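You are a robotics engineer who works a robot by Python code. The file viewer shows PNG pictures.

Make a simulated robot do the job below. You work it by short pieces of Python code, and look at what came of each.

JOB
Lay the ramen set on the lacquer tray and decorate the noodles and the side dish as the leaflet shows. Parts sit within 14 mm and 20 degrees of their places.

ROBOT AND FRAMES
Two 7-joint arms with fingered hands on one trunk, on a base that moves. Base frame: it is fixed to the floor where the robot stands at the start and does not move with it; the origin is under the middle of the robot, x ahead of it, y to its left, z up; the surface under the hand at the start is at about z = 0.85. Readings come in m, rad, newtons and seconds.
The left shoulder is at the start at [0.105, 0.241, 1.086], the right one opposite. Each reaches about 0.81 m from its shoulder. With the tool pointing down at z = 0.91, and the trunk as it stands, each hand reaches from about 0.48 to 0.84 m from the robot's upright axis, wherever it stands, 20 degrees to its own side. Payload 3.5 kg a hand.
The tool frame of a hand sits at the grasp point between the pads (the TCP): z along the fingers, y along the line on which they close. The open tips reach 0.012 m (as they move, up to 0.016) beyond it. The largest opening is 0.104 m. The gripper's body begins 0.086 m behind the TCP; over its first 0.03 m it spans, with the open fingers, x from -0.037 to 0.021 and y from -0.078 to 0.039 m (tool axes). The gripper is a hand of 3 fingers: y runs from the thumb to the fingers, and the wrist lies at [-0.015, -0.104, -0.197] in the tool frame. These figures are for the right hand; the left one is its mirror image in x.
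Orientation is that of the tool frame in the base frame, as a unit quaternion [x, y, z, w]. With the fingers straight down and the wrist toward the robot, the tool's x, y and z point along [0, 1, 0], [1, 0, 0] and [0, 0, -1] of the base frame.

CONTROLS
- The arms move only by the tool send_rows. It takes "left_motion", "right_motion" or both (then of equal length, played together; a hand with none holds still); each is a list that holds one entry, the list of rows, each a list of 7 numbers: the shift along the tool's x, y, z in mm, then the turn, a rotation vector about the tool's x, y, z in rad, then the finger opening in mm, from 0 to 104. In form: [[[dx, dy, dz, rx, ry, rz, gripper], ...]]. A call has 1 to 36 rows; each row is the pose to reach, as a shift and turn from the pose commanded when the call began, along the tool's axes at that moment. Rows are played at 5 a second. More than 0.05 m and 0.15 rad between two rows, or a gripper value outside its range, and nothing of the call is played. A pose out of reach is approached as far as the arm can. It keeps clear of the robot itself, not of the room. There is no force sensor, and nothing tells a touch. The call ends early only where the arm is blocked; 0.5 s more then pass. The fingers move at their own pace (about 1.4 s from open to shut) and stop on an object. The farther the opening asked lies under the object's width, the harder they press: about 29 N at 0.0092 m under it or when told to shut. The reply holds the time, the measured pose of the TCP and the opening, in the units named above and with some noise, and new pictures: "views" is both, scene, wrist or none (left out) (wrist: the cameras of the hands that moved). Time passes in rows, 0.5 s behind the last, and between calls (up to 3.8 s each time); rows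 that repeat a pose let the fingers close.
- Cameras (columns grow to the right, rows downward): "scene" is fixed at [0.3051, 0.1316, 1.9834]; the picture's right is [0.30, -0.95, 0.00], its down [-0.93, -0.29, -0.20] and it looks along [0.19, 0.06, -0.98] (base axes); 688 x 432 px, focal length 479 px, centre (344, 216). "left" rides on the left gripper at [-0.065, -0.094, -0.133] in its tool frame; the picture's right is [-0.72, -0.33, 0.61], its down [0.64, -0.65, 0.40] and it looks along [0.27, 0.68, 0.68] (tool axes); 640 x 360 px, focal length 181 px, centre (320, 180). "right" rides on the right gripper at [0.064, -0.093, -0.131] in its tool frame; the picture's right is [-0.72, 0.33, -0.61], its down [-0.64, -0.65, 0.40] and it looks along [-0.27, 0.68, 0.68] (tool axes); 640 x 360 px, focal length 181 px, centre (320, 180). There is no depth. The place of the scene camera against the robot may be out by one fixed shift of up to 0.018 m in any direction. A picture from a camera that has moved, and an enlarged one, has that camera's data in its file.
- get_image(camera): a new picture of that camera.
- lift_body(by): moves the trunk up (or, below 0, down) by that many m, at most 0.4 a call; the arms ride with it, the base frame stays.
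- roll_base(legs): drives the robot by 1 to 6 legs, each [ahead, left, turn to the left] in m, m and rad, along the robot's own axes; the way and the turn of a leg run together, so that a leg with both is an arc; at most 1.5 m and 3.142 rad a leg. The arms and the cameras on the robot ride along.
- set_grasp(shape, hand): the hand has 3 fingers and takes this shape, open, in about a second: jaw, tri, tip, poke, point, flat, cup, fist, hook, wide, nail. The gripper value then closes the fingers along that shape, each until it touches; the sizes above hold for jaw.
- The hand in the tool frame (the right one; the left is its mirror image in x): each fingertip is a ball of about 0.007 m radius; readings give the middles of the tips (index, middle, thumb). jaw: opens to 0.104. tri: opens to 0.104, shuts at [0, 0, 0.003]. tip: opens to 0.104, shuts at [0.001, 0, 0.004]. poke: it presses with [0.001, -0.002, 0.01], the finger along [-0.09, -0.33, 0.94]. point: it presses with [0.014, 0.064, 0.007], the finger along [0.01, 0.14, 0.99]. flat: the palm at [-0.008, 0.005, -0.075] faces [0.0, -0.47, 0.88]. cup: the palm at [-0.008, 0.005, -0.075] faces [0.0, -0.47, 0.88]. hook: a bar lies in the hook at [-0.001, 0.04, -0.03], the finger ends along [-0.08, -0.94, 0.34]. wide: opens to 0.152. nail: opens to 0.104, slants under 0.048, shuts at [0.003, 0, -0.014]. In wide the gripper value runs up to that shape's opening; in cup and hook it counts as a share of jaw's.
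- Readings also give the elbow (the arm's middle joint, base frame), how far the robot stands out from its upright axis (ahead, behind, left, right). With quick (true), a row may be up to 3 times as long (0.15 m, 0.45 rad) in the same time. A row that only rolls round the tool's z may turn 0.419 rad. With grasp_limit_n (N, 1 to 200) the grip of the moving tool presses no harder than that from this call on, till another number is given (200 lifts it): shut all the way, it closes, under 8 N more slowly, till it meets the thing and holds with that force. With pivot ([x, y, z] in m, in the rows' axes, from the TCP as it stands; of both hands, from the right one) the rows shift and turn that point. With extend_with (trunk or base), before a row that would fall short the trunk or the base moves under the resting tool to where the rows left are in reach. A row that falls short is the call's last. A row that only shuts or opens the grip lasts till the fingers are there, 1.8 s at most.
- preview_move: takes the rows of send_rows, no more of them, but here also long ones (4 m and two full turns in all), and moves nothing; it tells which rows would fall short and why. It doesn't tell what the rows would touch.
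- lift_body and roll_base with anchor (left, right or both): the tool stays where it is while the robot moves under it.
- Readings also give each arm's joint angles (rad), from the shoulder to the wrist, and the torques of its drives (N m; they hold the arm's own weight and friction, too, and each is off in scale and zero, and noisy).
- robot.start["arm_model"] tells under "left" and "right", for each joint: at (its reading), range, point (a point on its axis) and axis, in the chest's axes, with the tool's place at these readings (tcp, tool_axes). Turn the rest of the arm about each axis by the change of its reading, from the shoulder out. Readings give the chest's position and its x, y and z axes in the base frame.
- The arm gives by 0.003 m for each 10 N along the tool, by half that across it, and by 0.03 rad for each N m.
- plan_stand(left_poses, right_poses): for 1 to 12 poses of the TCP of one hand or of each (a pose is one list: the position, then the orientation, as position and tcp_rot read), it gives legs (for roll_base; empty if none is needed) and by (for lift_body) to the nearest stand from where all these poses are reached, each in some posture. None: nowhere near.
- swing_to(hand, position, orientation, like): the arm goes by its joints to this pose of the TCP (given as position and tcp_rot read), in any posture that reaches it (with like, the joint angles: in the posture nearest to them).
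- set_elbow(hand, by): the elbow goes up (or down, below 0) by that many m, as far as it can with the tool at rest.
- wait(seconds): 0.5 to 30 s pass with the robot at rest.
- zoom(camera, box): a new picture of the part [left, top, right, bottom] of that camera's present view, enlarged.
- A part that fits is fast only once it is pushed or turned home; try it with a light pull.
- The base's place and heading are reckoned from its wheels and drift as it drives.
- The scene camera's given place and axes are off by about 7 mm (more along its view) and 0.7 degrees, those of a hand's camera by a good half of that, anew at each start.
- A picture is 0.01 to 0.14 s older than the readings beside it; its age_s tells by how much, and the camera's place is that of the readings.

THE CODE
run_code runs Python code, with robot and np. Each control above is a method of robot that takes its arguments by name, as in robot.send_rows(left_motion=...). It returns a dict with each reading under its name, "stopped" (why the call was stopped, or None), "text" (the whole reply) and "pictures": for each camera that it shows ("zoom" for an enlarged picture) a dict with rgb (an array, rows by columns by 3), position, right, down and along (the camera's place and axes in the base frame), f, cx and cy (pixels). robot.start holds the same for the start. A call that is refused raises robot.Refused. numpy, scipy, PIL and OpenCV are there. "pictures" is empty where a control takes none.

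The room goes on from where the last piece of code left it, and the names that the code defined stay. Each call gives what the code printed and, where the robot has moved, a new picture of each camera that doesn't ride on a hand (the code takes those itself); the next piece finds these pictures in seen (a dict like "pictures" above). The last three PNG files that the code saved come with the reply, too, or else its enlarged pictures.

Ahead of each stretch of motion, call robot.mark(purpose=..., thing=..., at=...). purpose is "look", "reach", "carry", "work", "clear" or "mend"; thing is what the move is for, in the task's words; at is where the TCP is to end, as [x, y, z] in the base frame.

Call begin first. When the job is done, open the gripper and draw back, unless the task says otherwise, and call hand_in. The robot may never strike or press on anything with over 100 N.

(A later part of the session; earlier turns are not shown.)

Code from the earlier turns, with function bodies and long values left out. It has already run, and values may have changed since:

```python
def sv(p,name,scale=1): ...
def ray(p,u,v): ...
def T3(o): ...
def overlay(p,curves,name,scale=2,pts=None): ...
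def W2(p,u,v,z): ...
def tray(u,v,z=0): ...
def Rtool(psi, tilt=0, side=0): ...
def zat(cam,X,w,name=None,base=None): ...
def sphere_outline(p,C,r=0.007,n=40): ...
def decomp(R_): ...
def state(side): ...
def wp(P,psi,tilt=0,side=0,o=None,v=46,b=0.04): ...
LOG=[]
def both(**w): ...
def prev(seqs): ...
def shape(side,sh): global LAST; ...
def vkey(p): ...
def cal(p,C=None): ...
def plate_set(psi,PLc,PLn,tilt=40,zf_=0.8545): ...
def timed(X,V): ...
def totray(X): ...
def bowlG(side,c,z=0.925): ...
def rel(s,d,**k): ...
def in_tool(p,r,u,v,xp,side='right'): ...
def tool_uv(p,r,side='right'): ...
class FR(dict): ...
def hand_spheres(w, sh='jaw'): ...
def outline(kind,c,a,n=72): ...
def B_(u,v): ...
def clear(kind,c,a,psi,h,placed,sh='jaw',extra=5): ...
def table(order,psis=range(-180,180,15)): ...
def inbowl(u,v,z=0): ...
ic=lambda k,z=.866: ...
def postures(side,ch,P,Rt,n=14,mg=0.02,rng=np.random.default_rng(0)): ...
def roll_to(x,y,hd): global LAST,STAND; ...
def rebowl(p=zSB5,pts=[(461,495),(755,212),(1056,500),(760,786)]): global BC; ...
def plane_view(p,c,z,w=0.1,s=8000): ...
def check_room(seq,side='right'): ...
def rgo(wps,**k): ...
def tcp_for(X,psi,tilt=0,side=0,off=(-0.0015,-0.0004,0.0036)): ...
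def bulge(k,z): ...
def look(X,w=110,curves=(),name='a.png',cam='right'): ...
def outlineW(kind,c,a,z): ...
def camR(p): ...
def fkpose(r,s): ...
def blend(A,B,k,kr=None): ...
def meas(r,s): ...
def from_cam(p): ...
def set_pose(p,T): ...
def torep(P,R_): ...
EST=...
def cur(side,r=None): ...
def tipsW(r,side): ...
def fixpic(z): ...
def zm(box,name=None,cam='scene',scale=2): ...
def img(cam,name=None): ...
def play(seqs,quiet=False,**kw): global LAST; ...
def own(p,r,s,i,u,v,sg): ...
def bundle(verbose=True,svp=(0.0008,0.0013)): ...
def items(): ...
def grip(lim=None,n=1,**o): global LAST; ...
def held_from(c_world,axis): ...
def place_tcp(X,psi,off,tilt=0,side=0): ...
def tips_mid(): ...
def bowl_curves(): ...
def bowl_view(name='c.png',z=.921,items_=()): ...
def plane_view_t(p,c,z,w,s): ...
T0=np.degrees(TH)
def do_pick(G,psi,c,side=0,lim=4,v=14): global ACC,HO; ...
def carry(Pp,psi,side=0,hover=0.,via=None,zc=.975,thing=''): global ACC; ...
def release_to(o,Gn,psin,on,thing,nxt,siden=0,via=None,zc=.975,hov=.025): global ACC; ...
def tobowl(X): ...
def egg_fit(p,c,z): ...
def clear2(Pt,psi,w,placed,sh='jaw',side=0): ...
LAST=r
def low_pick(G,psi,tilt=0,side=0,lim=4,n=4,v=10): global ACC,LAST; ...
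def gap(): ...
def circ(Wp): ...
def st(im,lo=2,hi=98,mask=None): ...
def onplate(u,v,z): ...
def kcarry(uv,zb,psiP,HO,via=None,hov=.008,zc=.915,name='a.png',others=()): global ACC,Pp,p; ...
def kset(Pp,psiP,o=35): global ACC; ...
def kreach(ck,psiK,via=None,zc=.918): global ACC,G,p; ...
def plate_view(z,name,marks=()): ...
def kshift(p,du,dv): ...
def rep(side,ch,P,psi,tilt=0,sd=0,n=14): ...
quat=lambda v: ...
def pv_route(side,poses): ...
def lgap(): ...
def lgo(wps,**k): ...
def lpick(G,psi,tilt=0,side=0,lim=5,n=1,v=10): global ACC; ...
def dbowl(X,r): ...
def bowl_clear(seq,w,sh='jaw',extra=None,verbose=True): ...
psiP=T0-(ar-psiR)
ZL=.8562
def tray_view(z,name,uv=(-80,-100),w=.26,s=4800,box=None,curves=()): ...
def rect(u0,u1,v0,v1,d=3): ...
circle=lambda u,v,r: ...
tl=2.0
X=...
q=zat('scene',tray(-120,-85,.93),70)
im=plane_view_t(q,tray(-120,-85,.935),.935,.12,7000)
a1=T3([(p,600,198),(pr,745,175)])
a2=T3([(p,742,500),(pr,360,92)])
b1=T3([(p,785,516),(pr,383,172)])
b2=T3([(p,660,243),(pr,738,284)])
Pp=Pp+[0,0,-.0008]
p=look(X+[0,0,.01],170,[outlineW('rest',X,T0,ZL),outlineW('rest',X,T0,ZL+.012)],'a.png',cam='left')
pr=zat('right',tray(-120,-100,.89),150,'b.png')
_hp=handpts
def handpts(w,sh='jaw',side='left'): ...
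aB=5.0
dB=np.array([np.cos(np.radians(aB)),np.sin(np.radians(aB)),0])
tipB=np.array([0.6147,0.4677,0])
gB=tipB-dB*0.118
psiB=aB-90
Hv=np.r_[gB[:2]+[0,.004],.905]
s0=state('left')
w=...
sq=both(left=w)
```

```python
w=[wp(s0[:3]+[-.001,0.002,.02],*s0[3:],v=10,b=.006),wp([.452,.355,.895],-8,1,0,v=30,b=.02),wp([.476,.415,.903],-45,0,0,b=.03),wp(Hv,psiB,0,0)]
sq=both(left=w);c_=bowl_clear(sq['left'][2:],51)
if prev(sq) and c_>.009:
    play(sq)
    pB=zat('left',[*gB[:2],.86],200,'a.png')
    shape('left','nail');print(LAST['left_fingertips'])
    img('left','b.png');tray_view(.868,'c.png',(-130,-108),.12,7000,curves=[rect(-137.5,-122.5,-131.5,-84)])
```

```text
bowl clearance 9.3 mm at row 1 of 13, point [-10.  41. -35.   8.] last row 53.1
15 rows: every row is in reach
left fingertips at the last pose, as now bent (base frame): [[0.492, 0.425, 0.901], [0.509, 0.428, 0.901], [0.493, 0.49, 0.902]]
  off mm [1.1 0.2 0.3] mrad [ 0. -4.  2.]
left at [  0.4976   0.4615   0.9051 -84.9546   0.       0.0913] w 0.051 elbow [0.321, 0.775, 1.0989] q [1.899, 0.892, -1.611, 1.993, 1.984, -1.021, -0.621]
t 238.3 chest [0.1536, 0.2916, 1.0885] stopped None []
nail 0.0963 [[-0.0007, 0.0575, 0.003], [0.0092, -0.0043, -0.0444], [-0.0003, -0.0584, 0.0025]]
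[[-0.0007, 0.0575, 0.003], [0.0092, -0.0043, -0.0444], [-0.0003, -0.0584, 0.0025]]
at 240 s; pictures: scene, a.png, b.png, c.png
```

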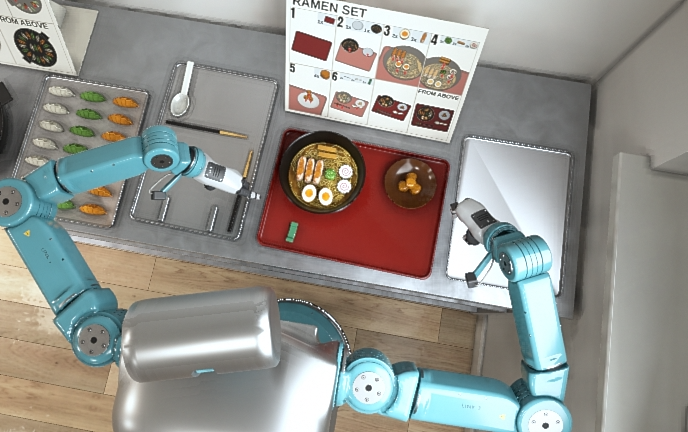

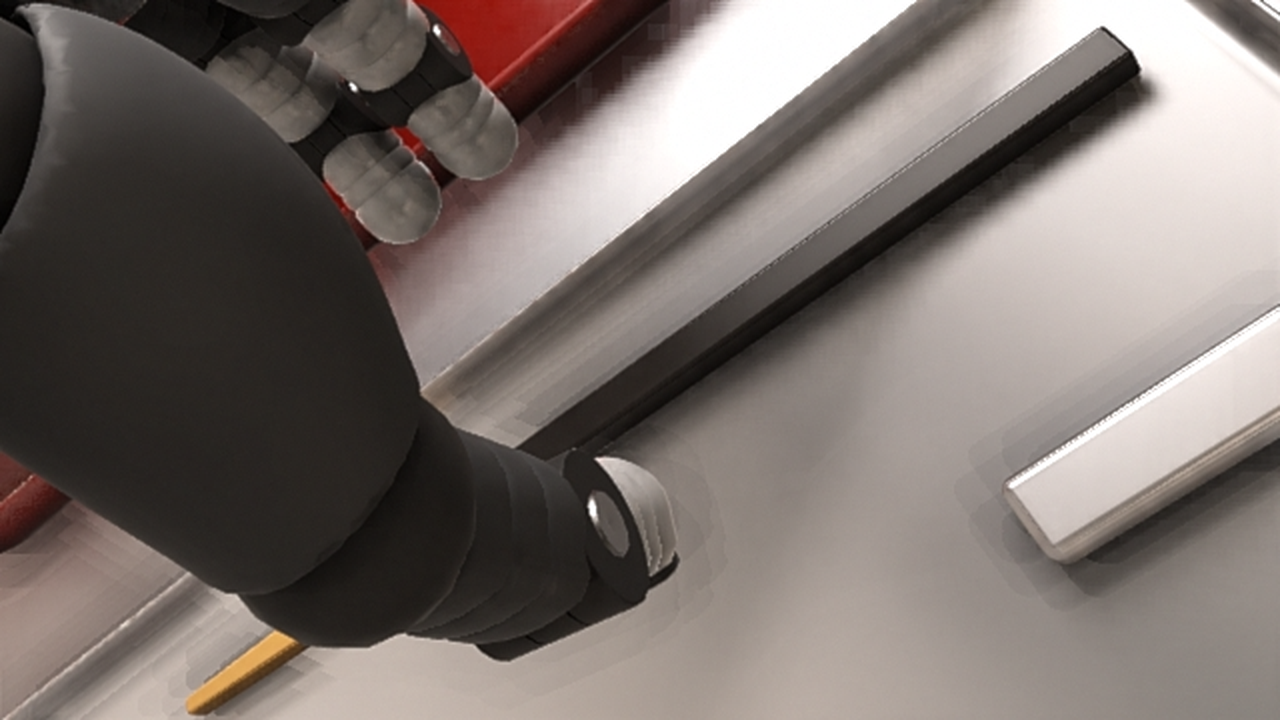

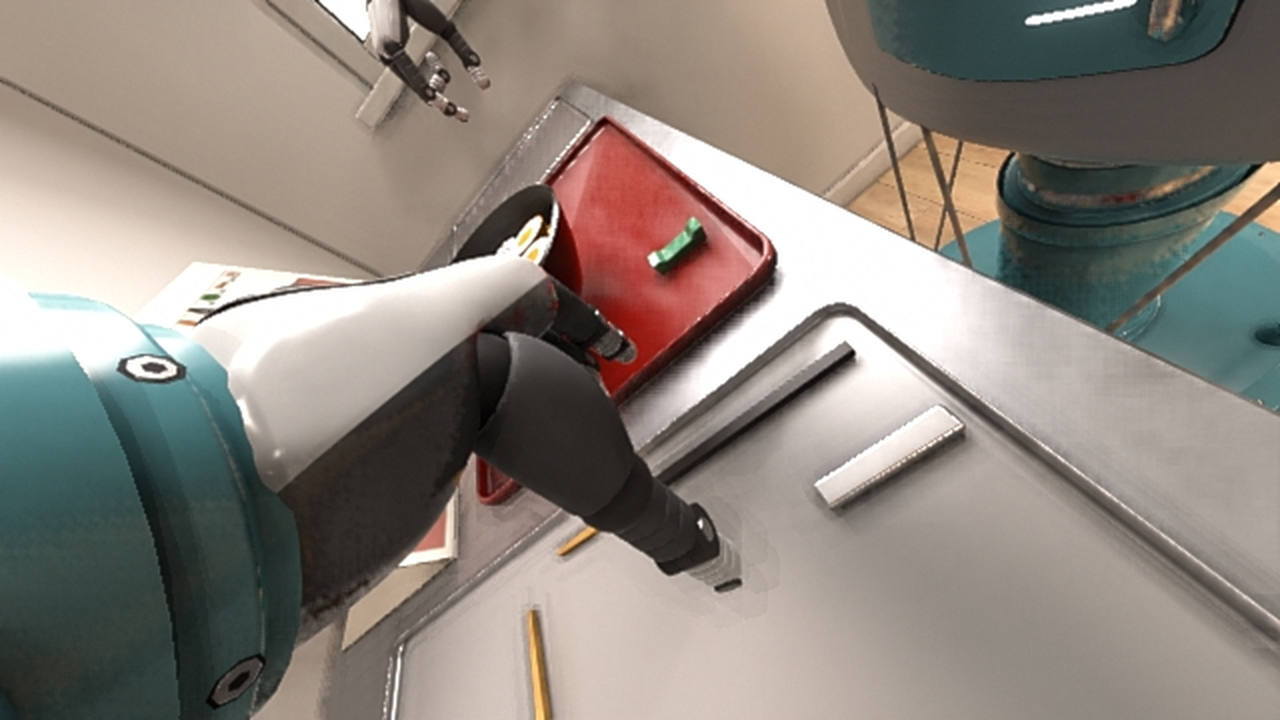

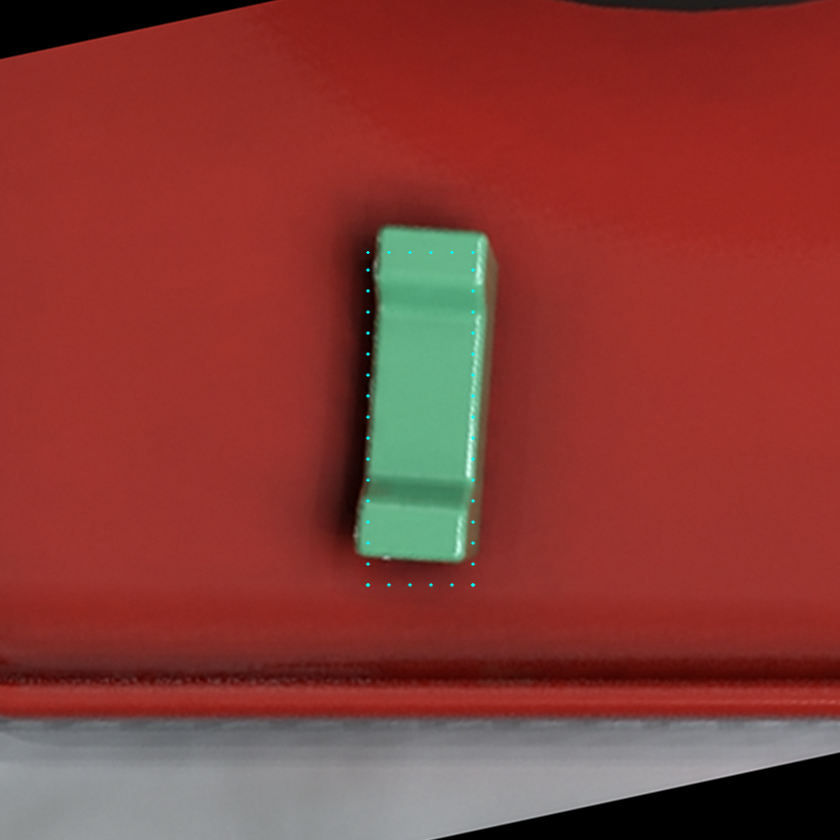

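```python
for z in (.861,.862,.863):
    f1,f2,n1_=W2(pB,1103,27,z),W2(pB,520,445,z),W2(pB,1133,55,z);print(z,f1.round(4),f2.round(4),n1_.round(4))
print('bottom',W2(pB,1140,73,.855).round(4),W2(pB,605,447,.855).round(4),'tip',W2(pB,190,706,.859).round(4))
print('rim top',[W2(pB,u,v,.862).round(4) for u,v in [(915,0),(430,383)]],'foot',[W2(pB,u,v,.855).round(4) for u,v in [(985,10),(470,415)]])
qs=zat('scene',[.43,.452,.86],70,'a.png')
```

```text
0.861 [0.4079 0.4509 0.861 ] [0.5249 0.4588 0.861 ] [0.4076 0.4573 0.861 ]
0.862 [0.4081 0.4514 0.862 ] [0.5243 0.4593 0.862 ] [0.4077 0.4578 0.862 ]
0.863 [0.4082 0.452  0.863 ] [0.5238 0.4598 0.863 ] [0.4078 0.4583 0.863 ]
bottom [0.4078 0.4573 0.855 ] [0.5121 0.4645 0.855 ] tip [0.6155 0.4682 0.859 ]
rim top [array([0.4263, 0.4285, 0.862 ]), array([0.5388, 0.4385, 0.862 ])] foot [array([0.4185, 0.4333, 0.855 ]), array([0.5364, 0.445 , 0.855 ])]
at 242 s; pictures: a.png
```

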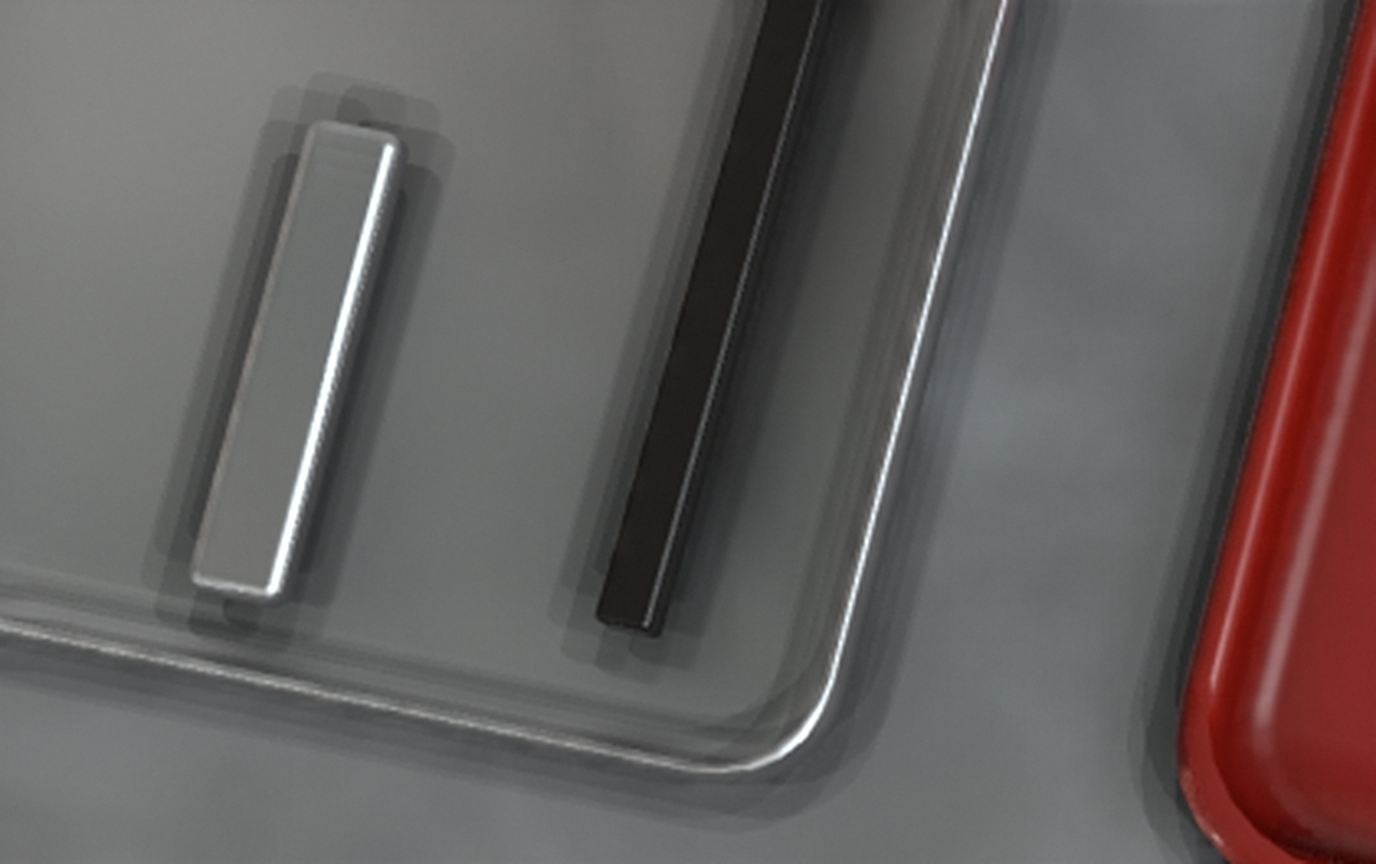

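```python
print([W2(qs,u,v,.8615).round(4) for u,v in [(597,618),(650,628),(766,0),(820,0)]])
aB=3.9;dB=np.array([np.cos(np.radians(aB)),np.sin(np.radians(aB)),0]);buttB=np.array([0.4075,0.4541,0]);gB=buttB+dB*.092;psiB=aB-90;print(gB)
robot.mark(purpose='reach',thing='chopstick',at=[float(gB[0]),float(gB[1]),.85]);ACC=16.
play(both(left=[wp([gB[0]+.002,gB[1],.877],psiB,0,0,o=17,v=4.5)]))
print(LAST['left_width'],LAST['left_fingertips'],tipsW(LAST,'left'))
p=look([*gB[:2],.875],150,[np.array([buttB+dB*t+[0,0,.8615] for t in np.arange(0,.21,.003)])],'a.png',cam='left')
pr=zat('right',[*gB[:2],.89],80,'b.png');qs=zat('scene',[*gB[:2],.89],70,'c.png')
```

```text
[array([0.406 , 0.4558, 0.8615]), array([0.4067, 0.4493, 0.8615]), array([0.4847, 0.4619, 0.8615]), array([0.4866, 0.4555, 0.8615])]
[0.4993 0.4604 0.    ]
  off mm [-0.7  0.3 -0.1] mrad [-0.  2. -1.]
left at [  0.501    0.4605   0.877  -86.1327   0.0007  -0.0444] w 0.0188 elbow [0.3254, 0.7738, 1.0918] q [1.868, 0.873, -1.66, 1.967, 1.974, -0.979, -0.681]
t 244.0 chest [0.1525, 0.2917, 1.0867] stopped None []
0.0188 [[-0.0035, 0.0151, -0.0137], [0.0092, -0.0038, -0.0474], [-0.0023, -0.0178, -0.0149]] [[0.4985 0.4452 0.8907]
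 [0.51   0.4649 0.9244]
 [0.4975 0.4781 0.8919]]
at 244 s; pictures: scene, a.png, b.png, c.png
```

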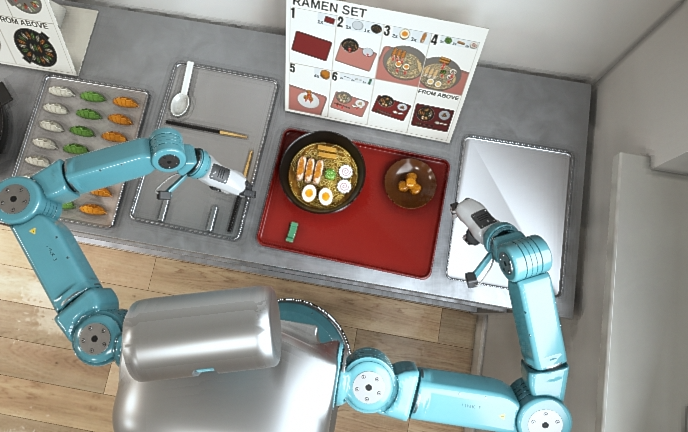

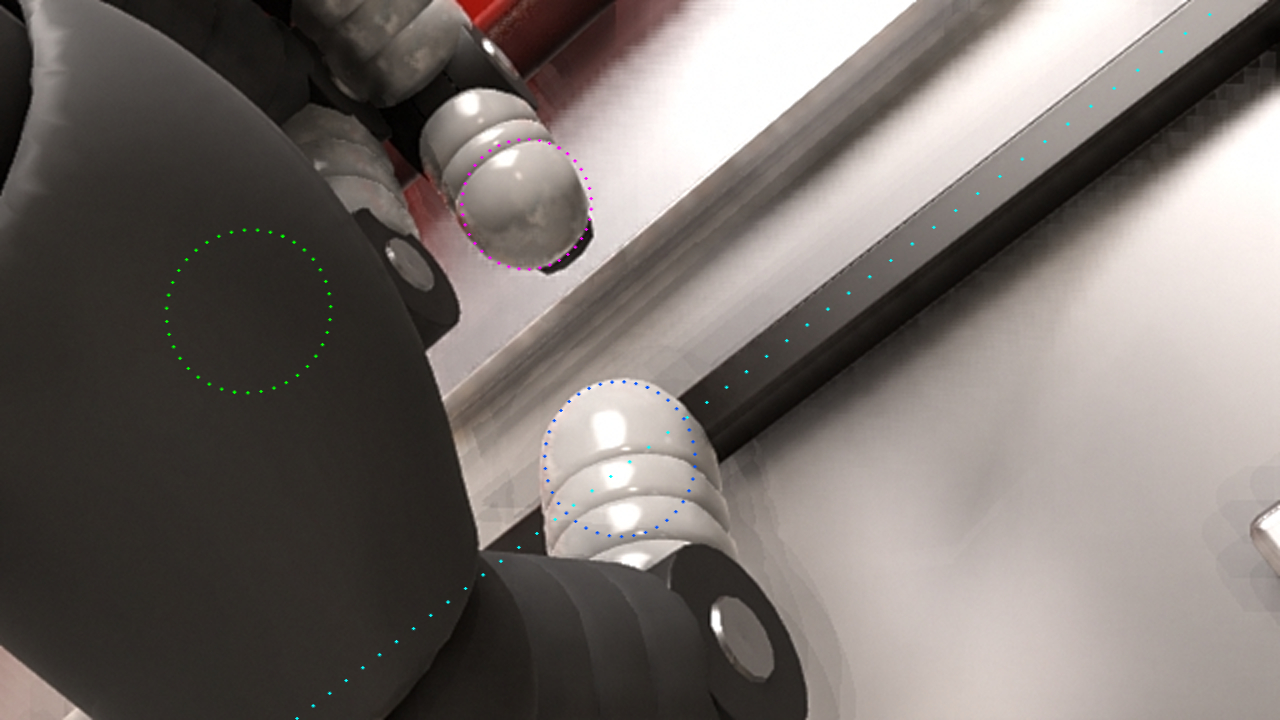

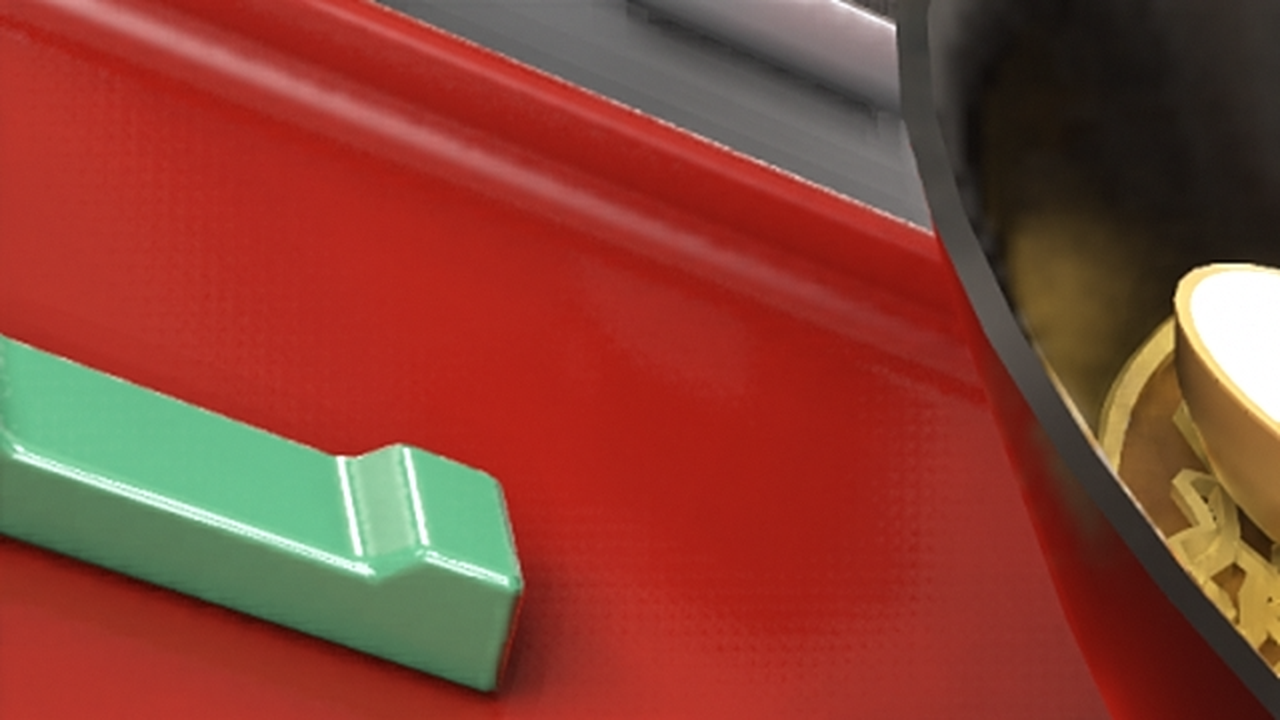

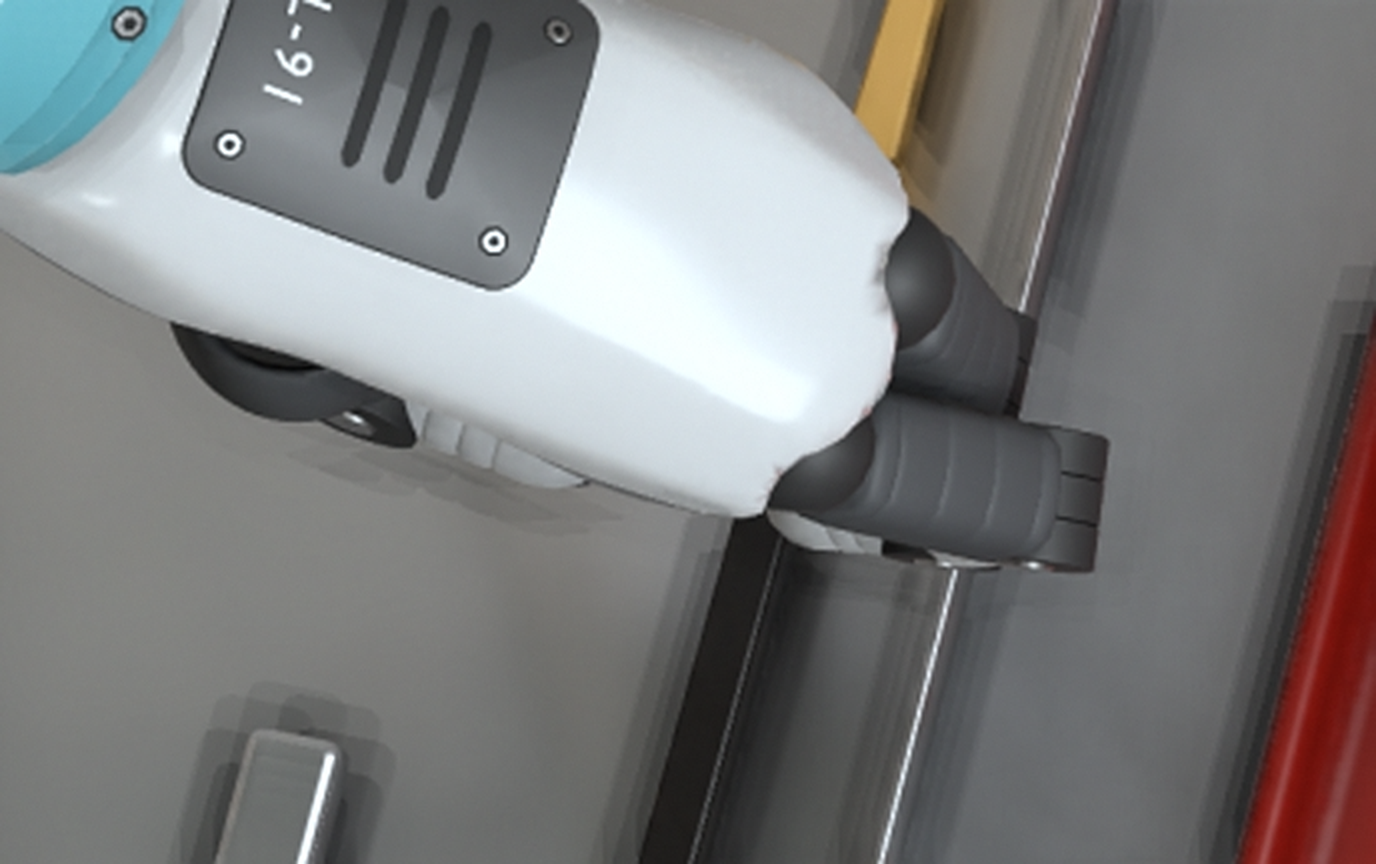

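```python
def onplane_tool(p,u,v,x,side='left'):
    P,Rt=cur(side,LAST);o,d=ray(cal(p),u/2,v/2);o=Rt.T@(o-P);d=Rt.T@d;return ((o+d*(x-o[0])/d[0])*1000).round(1)
print('thumb IP',onplane_tool(p,745,637,-.0115),'index DIP',onplane_tool(p,490,50,-.0115))
print('index nail',onplane_tool(p,592,235,-.007),onplane_tool(p,548,274,0.0))
print('balls',onplane_tool(p,525,203,-.003),onplane_tool(p,620,458,-.0025))
print('rim highlight',[W2(qs,u,v,.862).round(4) for u,v in [(885,860),(955,570),(1025,310)]],'stick',[W2(qs,u,v,.8615).round(4) for u,v in [(640,860),(690,860),(733,520),(772,560)]])
print('PIP',W2(qs,1105,505,.915).round(4))
```

```text
thumb IP [-11.5 -43.8 -27.4] index DIP [-11.5  26.1 -24.8]
index nail [ -7.    9.4 -10.5] [-0.   9.8 -9.6]
balls [ -3.   15.8 -14.1] [ -2.5 -18.1 -16.4]
rim highlight [array([0.4611, 0.4304, 0.862 ]), array([0.4981, 0.4342, 0.862 ]), array([0.5318, 0.4367, 0.862 ])] stick [array([0.4525, 0.4592, 0.8615]), array([0.4542, 0.4534, 0.8615]), array([0.4962, 0.4626, 0.8615]), array([0.4928, 0.4563, 0.8615])]
PIP [0.5015 0.4057 0.915 ]
at 244 s; pictures: none, as the robot has not moved
```

```python
buttB=np.array([0.4072,0.4536,0]);gB=buttB+dB*.092;lf=np.array([-dB[1],dB[0],0])
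G=np.r_[(gB+dB*.003+lf*.001)[:2],.8478];print(G)
robot.mark(purpose='reach',thing='chopstick',at=[float(a) for a in G]);ACC=16.
play(both(left=[wp(G+[0,0,.012],psiB,0,0,o=13,v=8,b=.002),wp(G,psiB,0,0,v=5)]))
print(LAST['left_width'],LAST['left_fingertips'],tipsW(LAST,'left'),LAST['left_joint torques'],LOG[-2]['left_joint torques'])
EST['left']=blend(torep(G,Rtool(psiB)),meas(LAST,'left'),0.05)
p=look([*gB[:2],.862],110,[np.array([buttB+dB*t+[0,0,.8615] for t in np.arange(0,.21,.003)])],'a.png',cam='left')
```

```text
[0.5019 0.4611 0.8478]
  off mm [ 0.2 -1.3  4.6] mrad [-6. -0. -1.]
left at [  0.502    0.4606   0.8497 -86.1154   0.1304  -0.0039] w 0.0144 elbow [0.3273, 0.7695, 1.0775] q [1.808, 0.867, -1.676, 1.955, 1.93, -0.935, -0.703]
t 245.6 chest [0.1509, 0.2918, 1.0879] stopped None []
0.0144 [[-0.0034, 0.0121, -0.0153], [0.0092, -0.0038, -0.0474], [-0.0032, -0.0138, -0.0154]] [[0.4994 0.4483 0.865 ]
 [0.5109 0.4651 0.897 ]
 [0.4979 0.4741 0.865 ]] [9.12, -0.17, 2.77, -0.26, -0.44, -0.36, -0.06] [11.75, 0.23, 5.83, -0.02, 0.29, 0.48, 0.05]
at 246 s; pictures: scene, a.png
```

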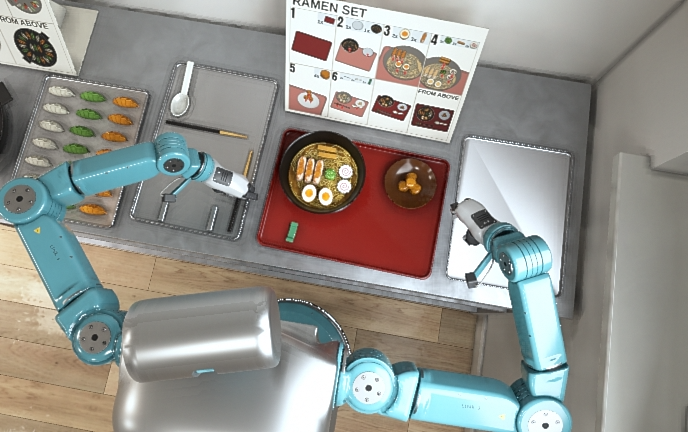

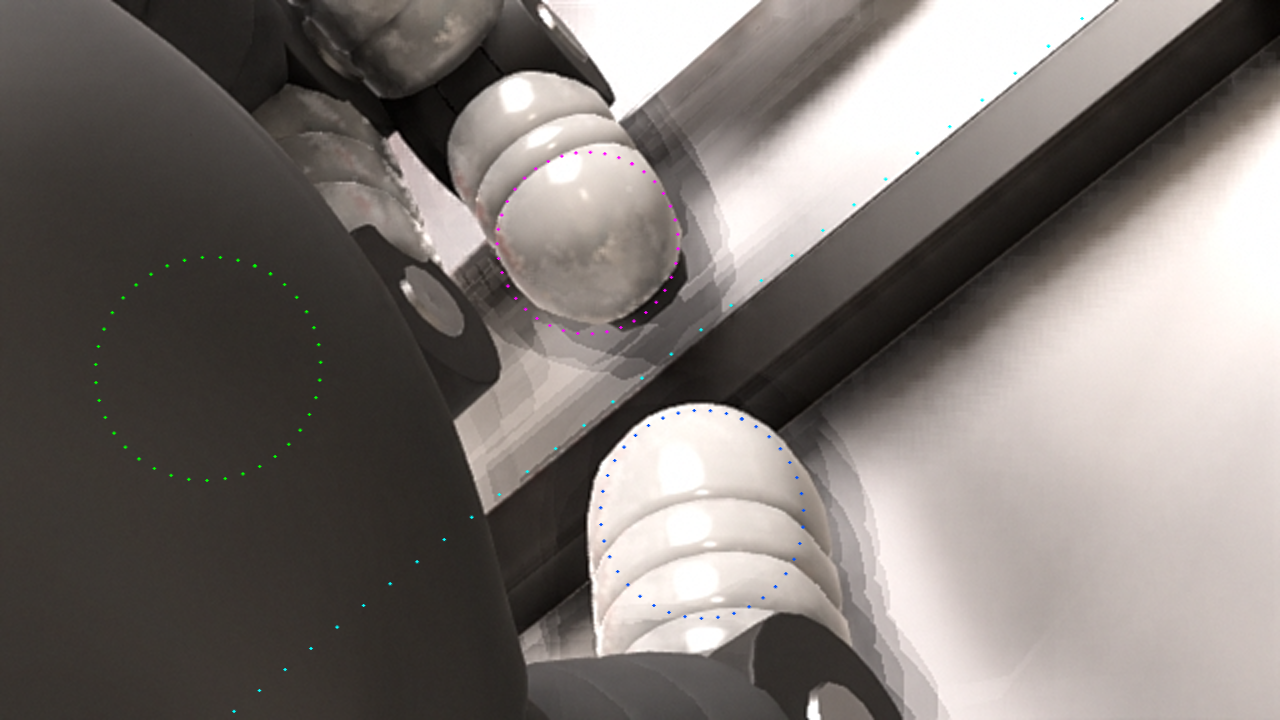

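```python
print('rim',[W2(p,u,v,.862).round(4) for u,v in [(758,0),(455,272)]])
print('far edge',[W2(p,u,v,.8615).round(4) for u,v in [(1115,0),(487,512)]],'near top edge',[W2(p,u,v,.8615).round(4) for u,v in [(1222,0),(740,400)]],'near bottom',[W2(p,u,v,.855).round(4) for u,v in [(1280,40),(785,428)]])
print(cur('left',LAST)[0],LAST['left_position'],meas(LAST,'left')[0])
q=img('left','b.png')
overlay(q,[np.array([buttB+dB*t+[0,0,.8615] for t in np.arange(0,.21,.003)])],'b.png')
qs=zat('scene',[.51,.46,.87],130);overlay(qs,[np.array([buttB+dB*t+[0,0,.8615] for t in np.arange(0,.21,.003)])],'c.png')
```

```text
rim [array([0.4789, 0.4372, 0.862 ]), array([0.5129, 0.4404, 0.862 ])]
far edge [array([0.4555, 0.4574, 0.8615]), array([0.5165, 0.4616, 0.8615])] near top edge [array([0.4495, 0.4627, 0.8615]), array([0.4931, 0.4666, 0.8615])] near bottom [array([0.4485, 0.4635, 0.855 ]), array([0.4935, 0.4664, 0.855 ])]
[0.503  0.4599 0.8523] [0.5015, 0.4562, 0.8523] [0.5006 0.4561 0.8524]
at 246 s; pictures: b.png, c.png
```

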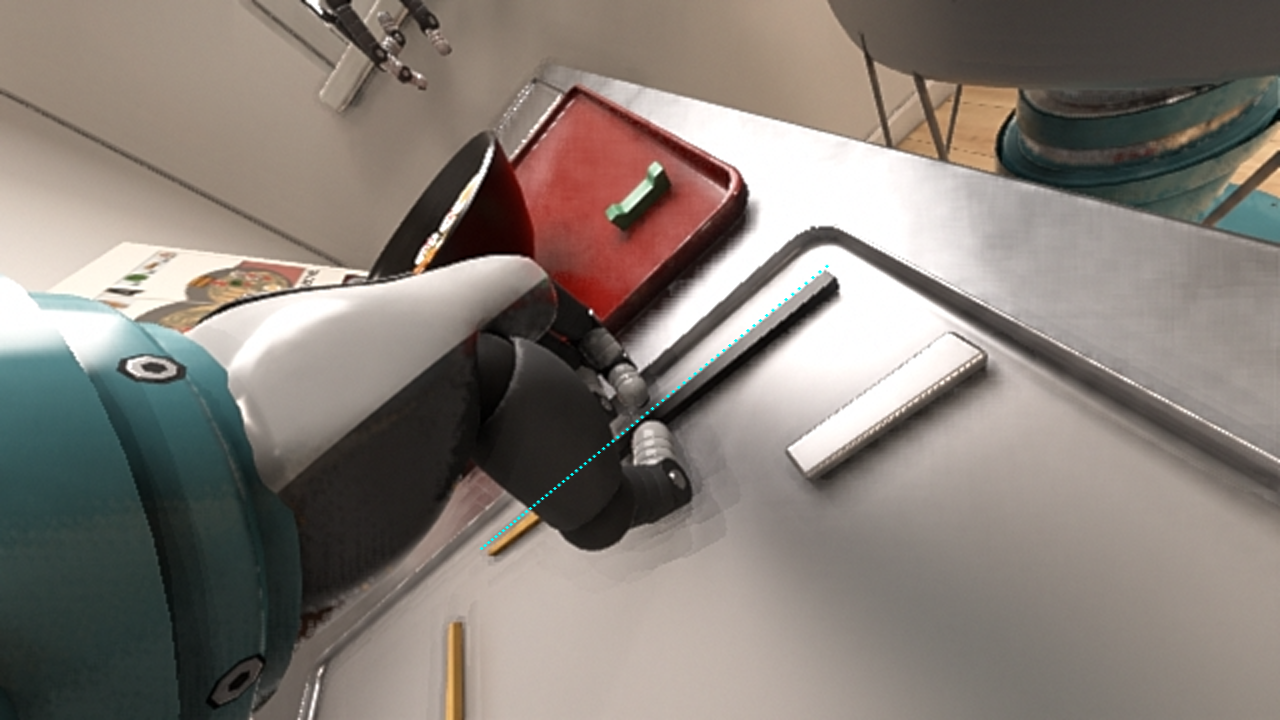

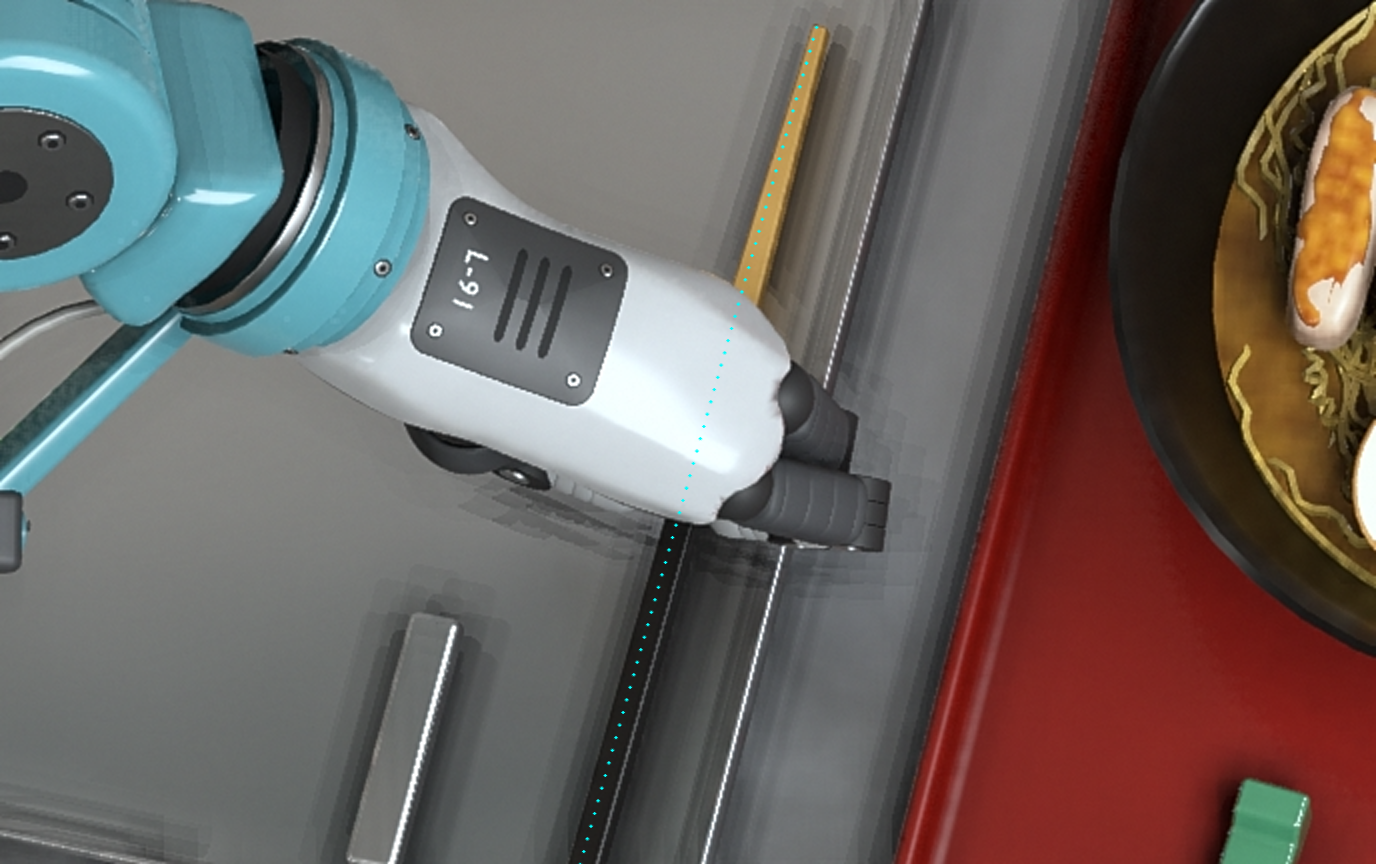

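```python
RC=[tray(u,v,.868) for u,v in [(-136,-80.4),(-120.3,-81.1),(-123.7,-128.1),(-139.1,-127.4)]]
q1=zat('left',np.mean(RC,0),80);overlay(q1,[],'a.png',pts=RC)
q2=zat('left',tipsW(LAST,'right').mean(0),80);overlay(q2,[sphere_outline(q2,c) for c in tipsW(LAST,'right')],'b.png')
print(LAST['left_tcp_rot'],decomp(cur('left',LAST)[1]),decomp(fkpose(LAST,'left')[1]),fkpose(LAST,'left')[0])
qs=zat('scene',[.5,.46,.875],60,'c.png')
```

```text
[0.999, 0.032, 0.0, 0.003] (np.float64(-86.16858673195733), np.float64(0.34376503990850626), np.float64(-0.011011624970038223)) (np.float64(-86.24491564722638), np.float64(0.29295801401757005), np.float64(-0.006474493508013822)) [0.4993 0.4559 0.8526]
at 246 s; pictures: a.png, b.png, c.png
```

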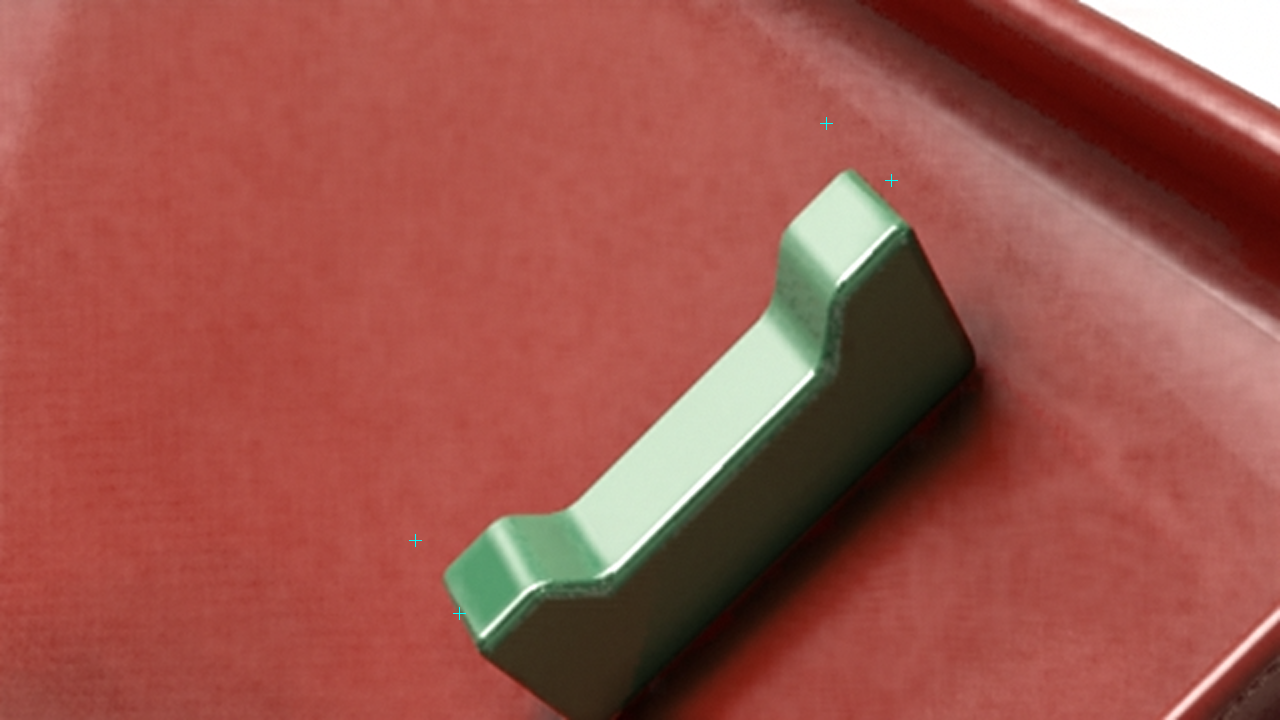

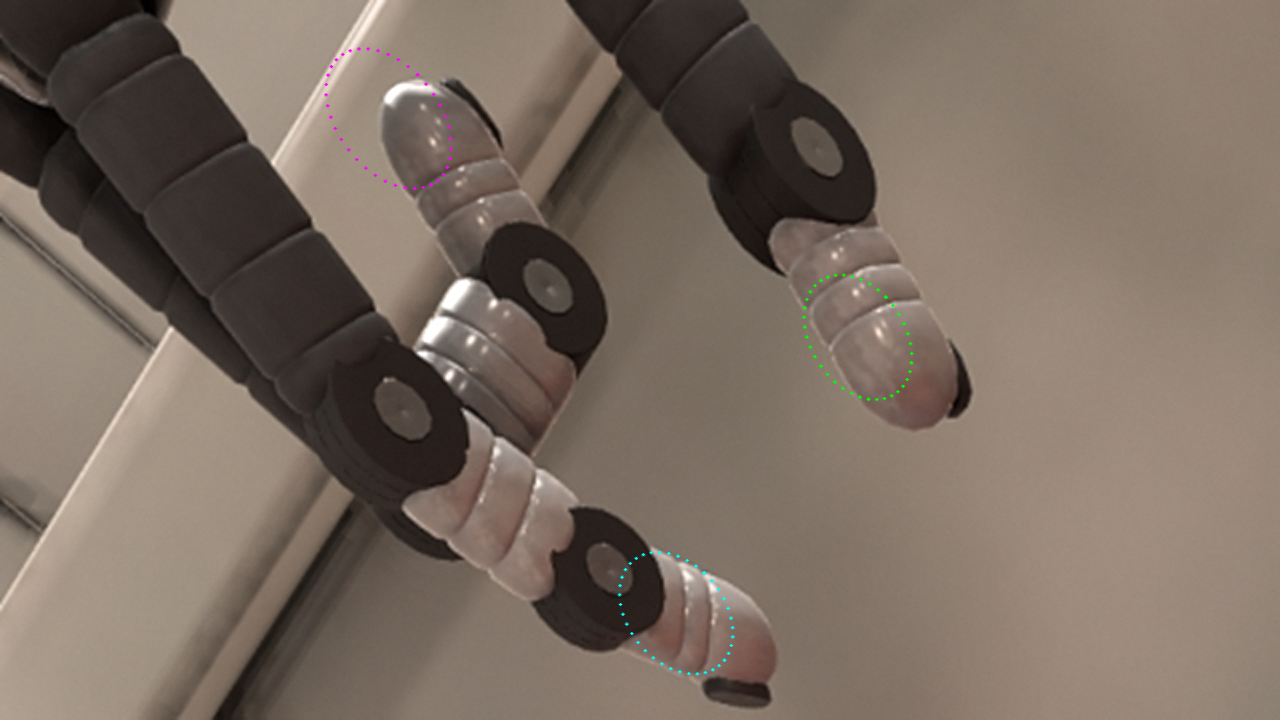

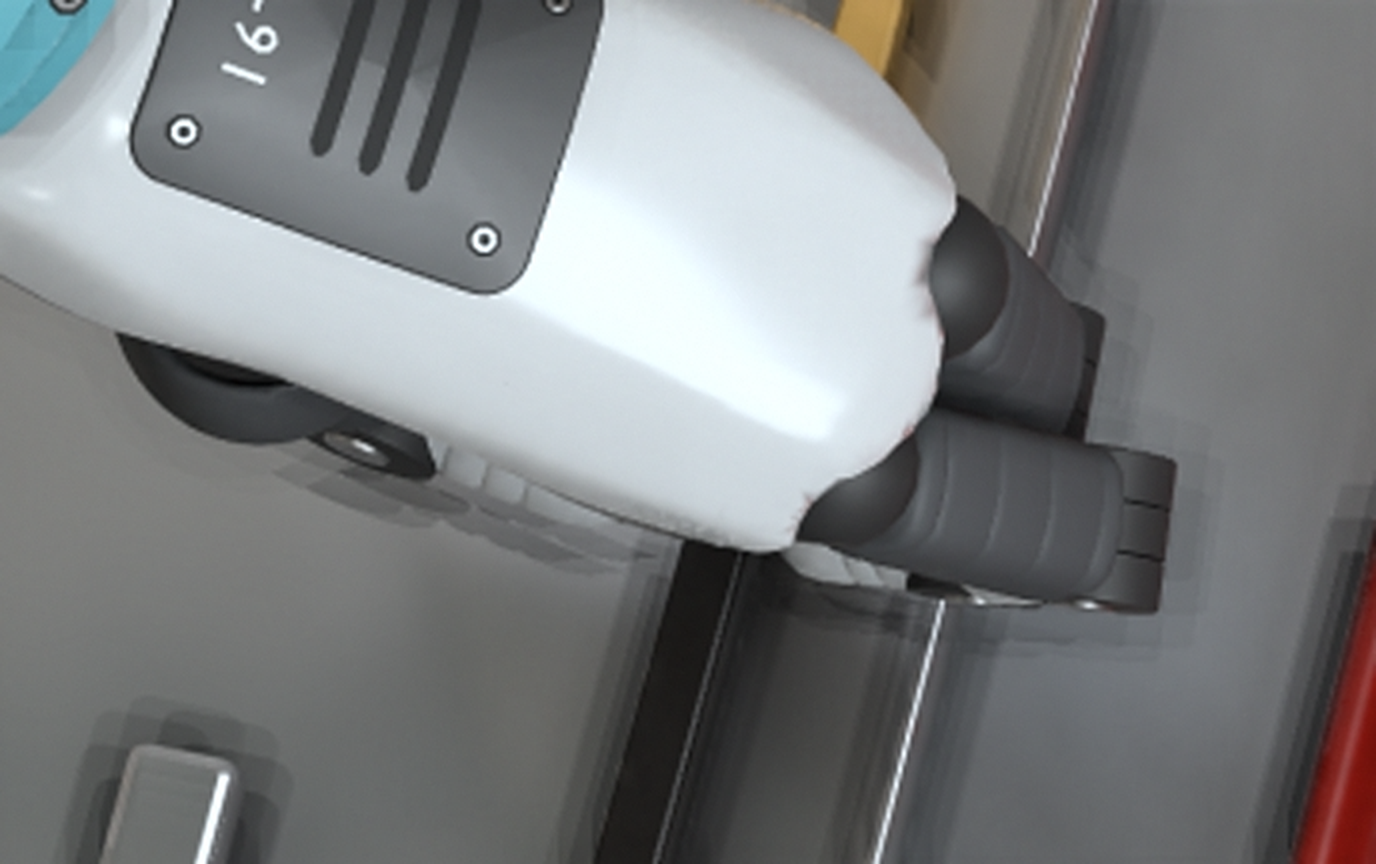

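```python
qa=zat('left',[.43,.475,.86],130,'a.png')
qb=zat('scene',[.43,.475,.86],70,'b.png')
qc=zat('left',[.63,.48,.86],90,'c.png')
```

```text
at 246 s; pictures: a.png, b.png, c.png
```

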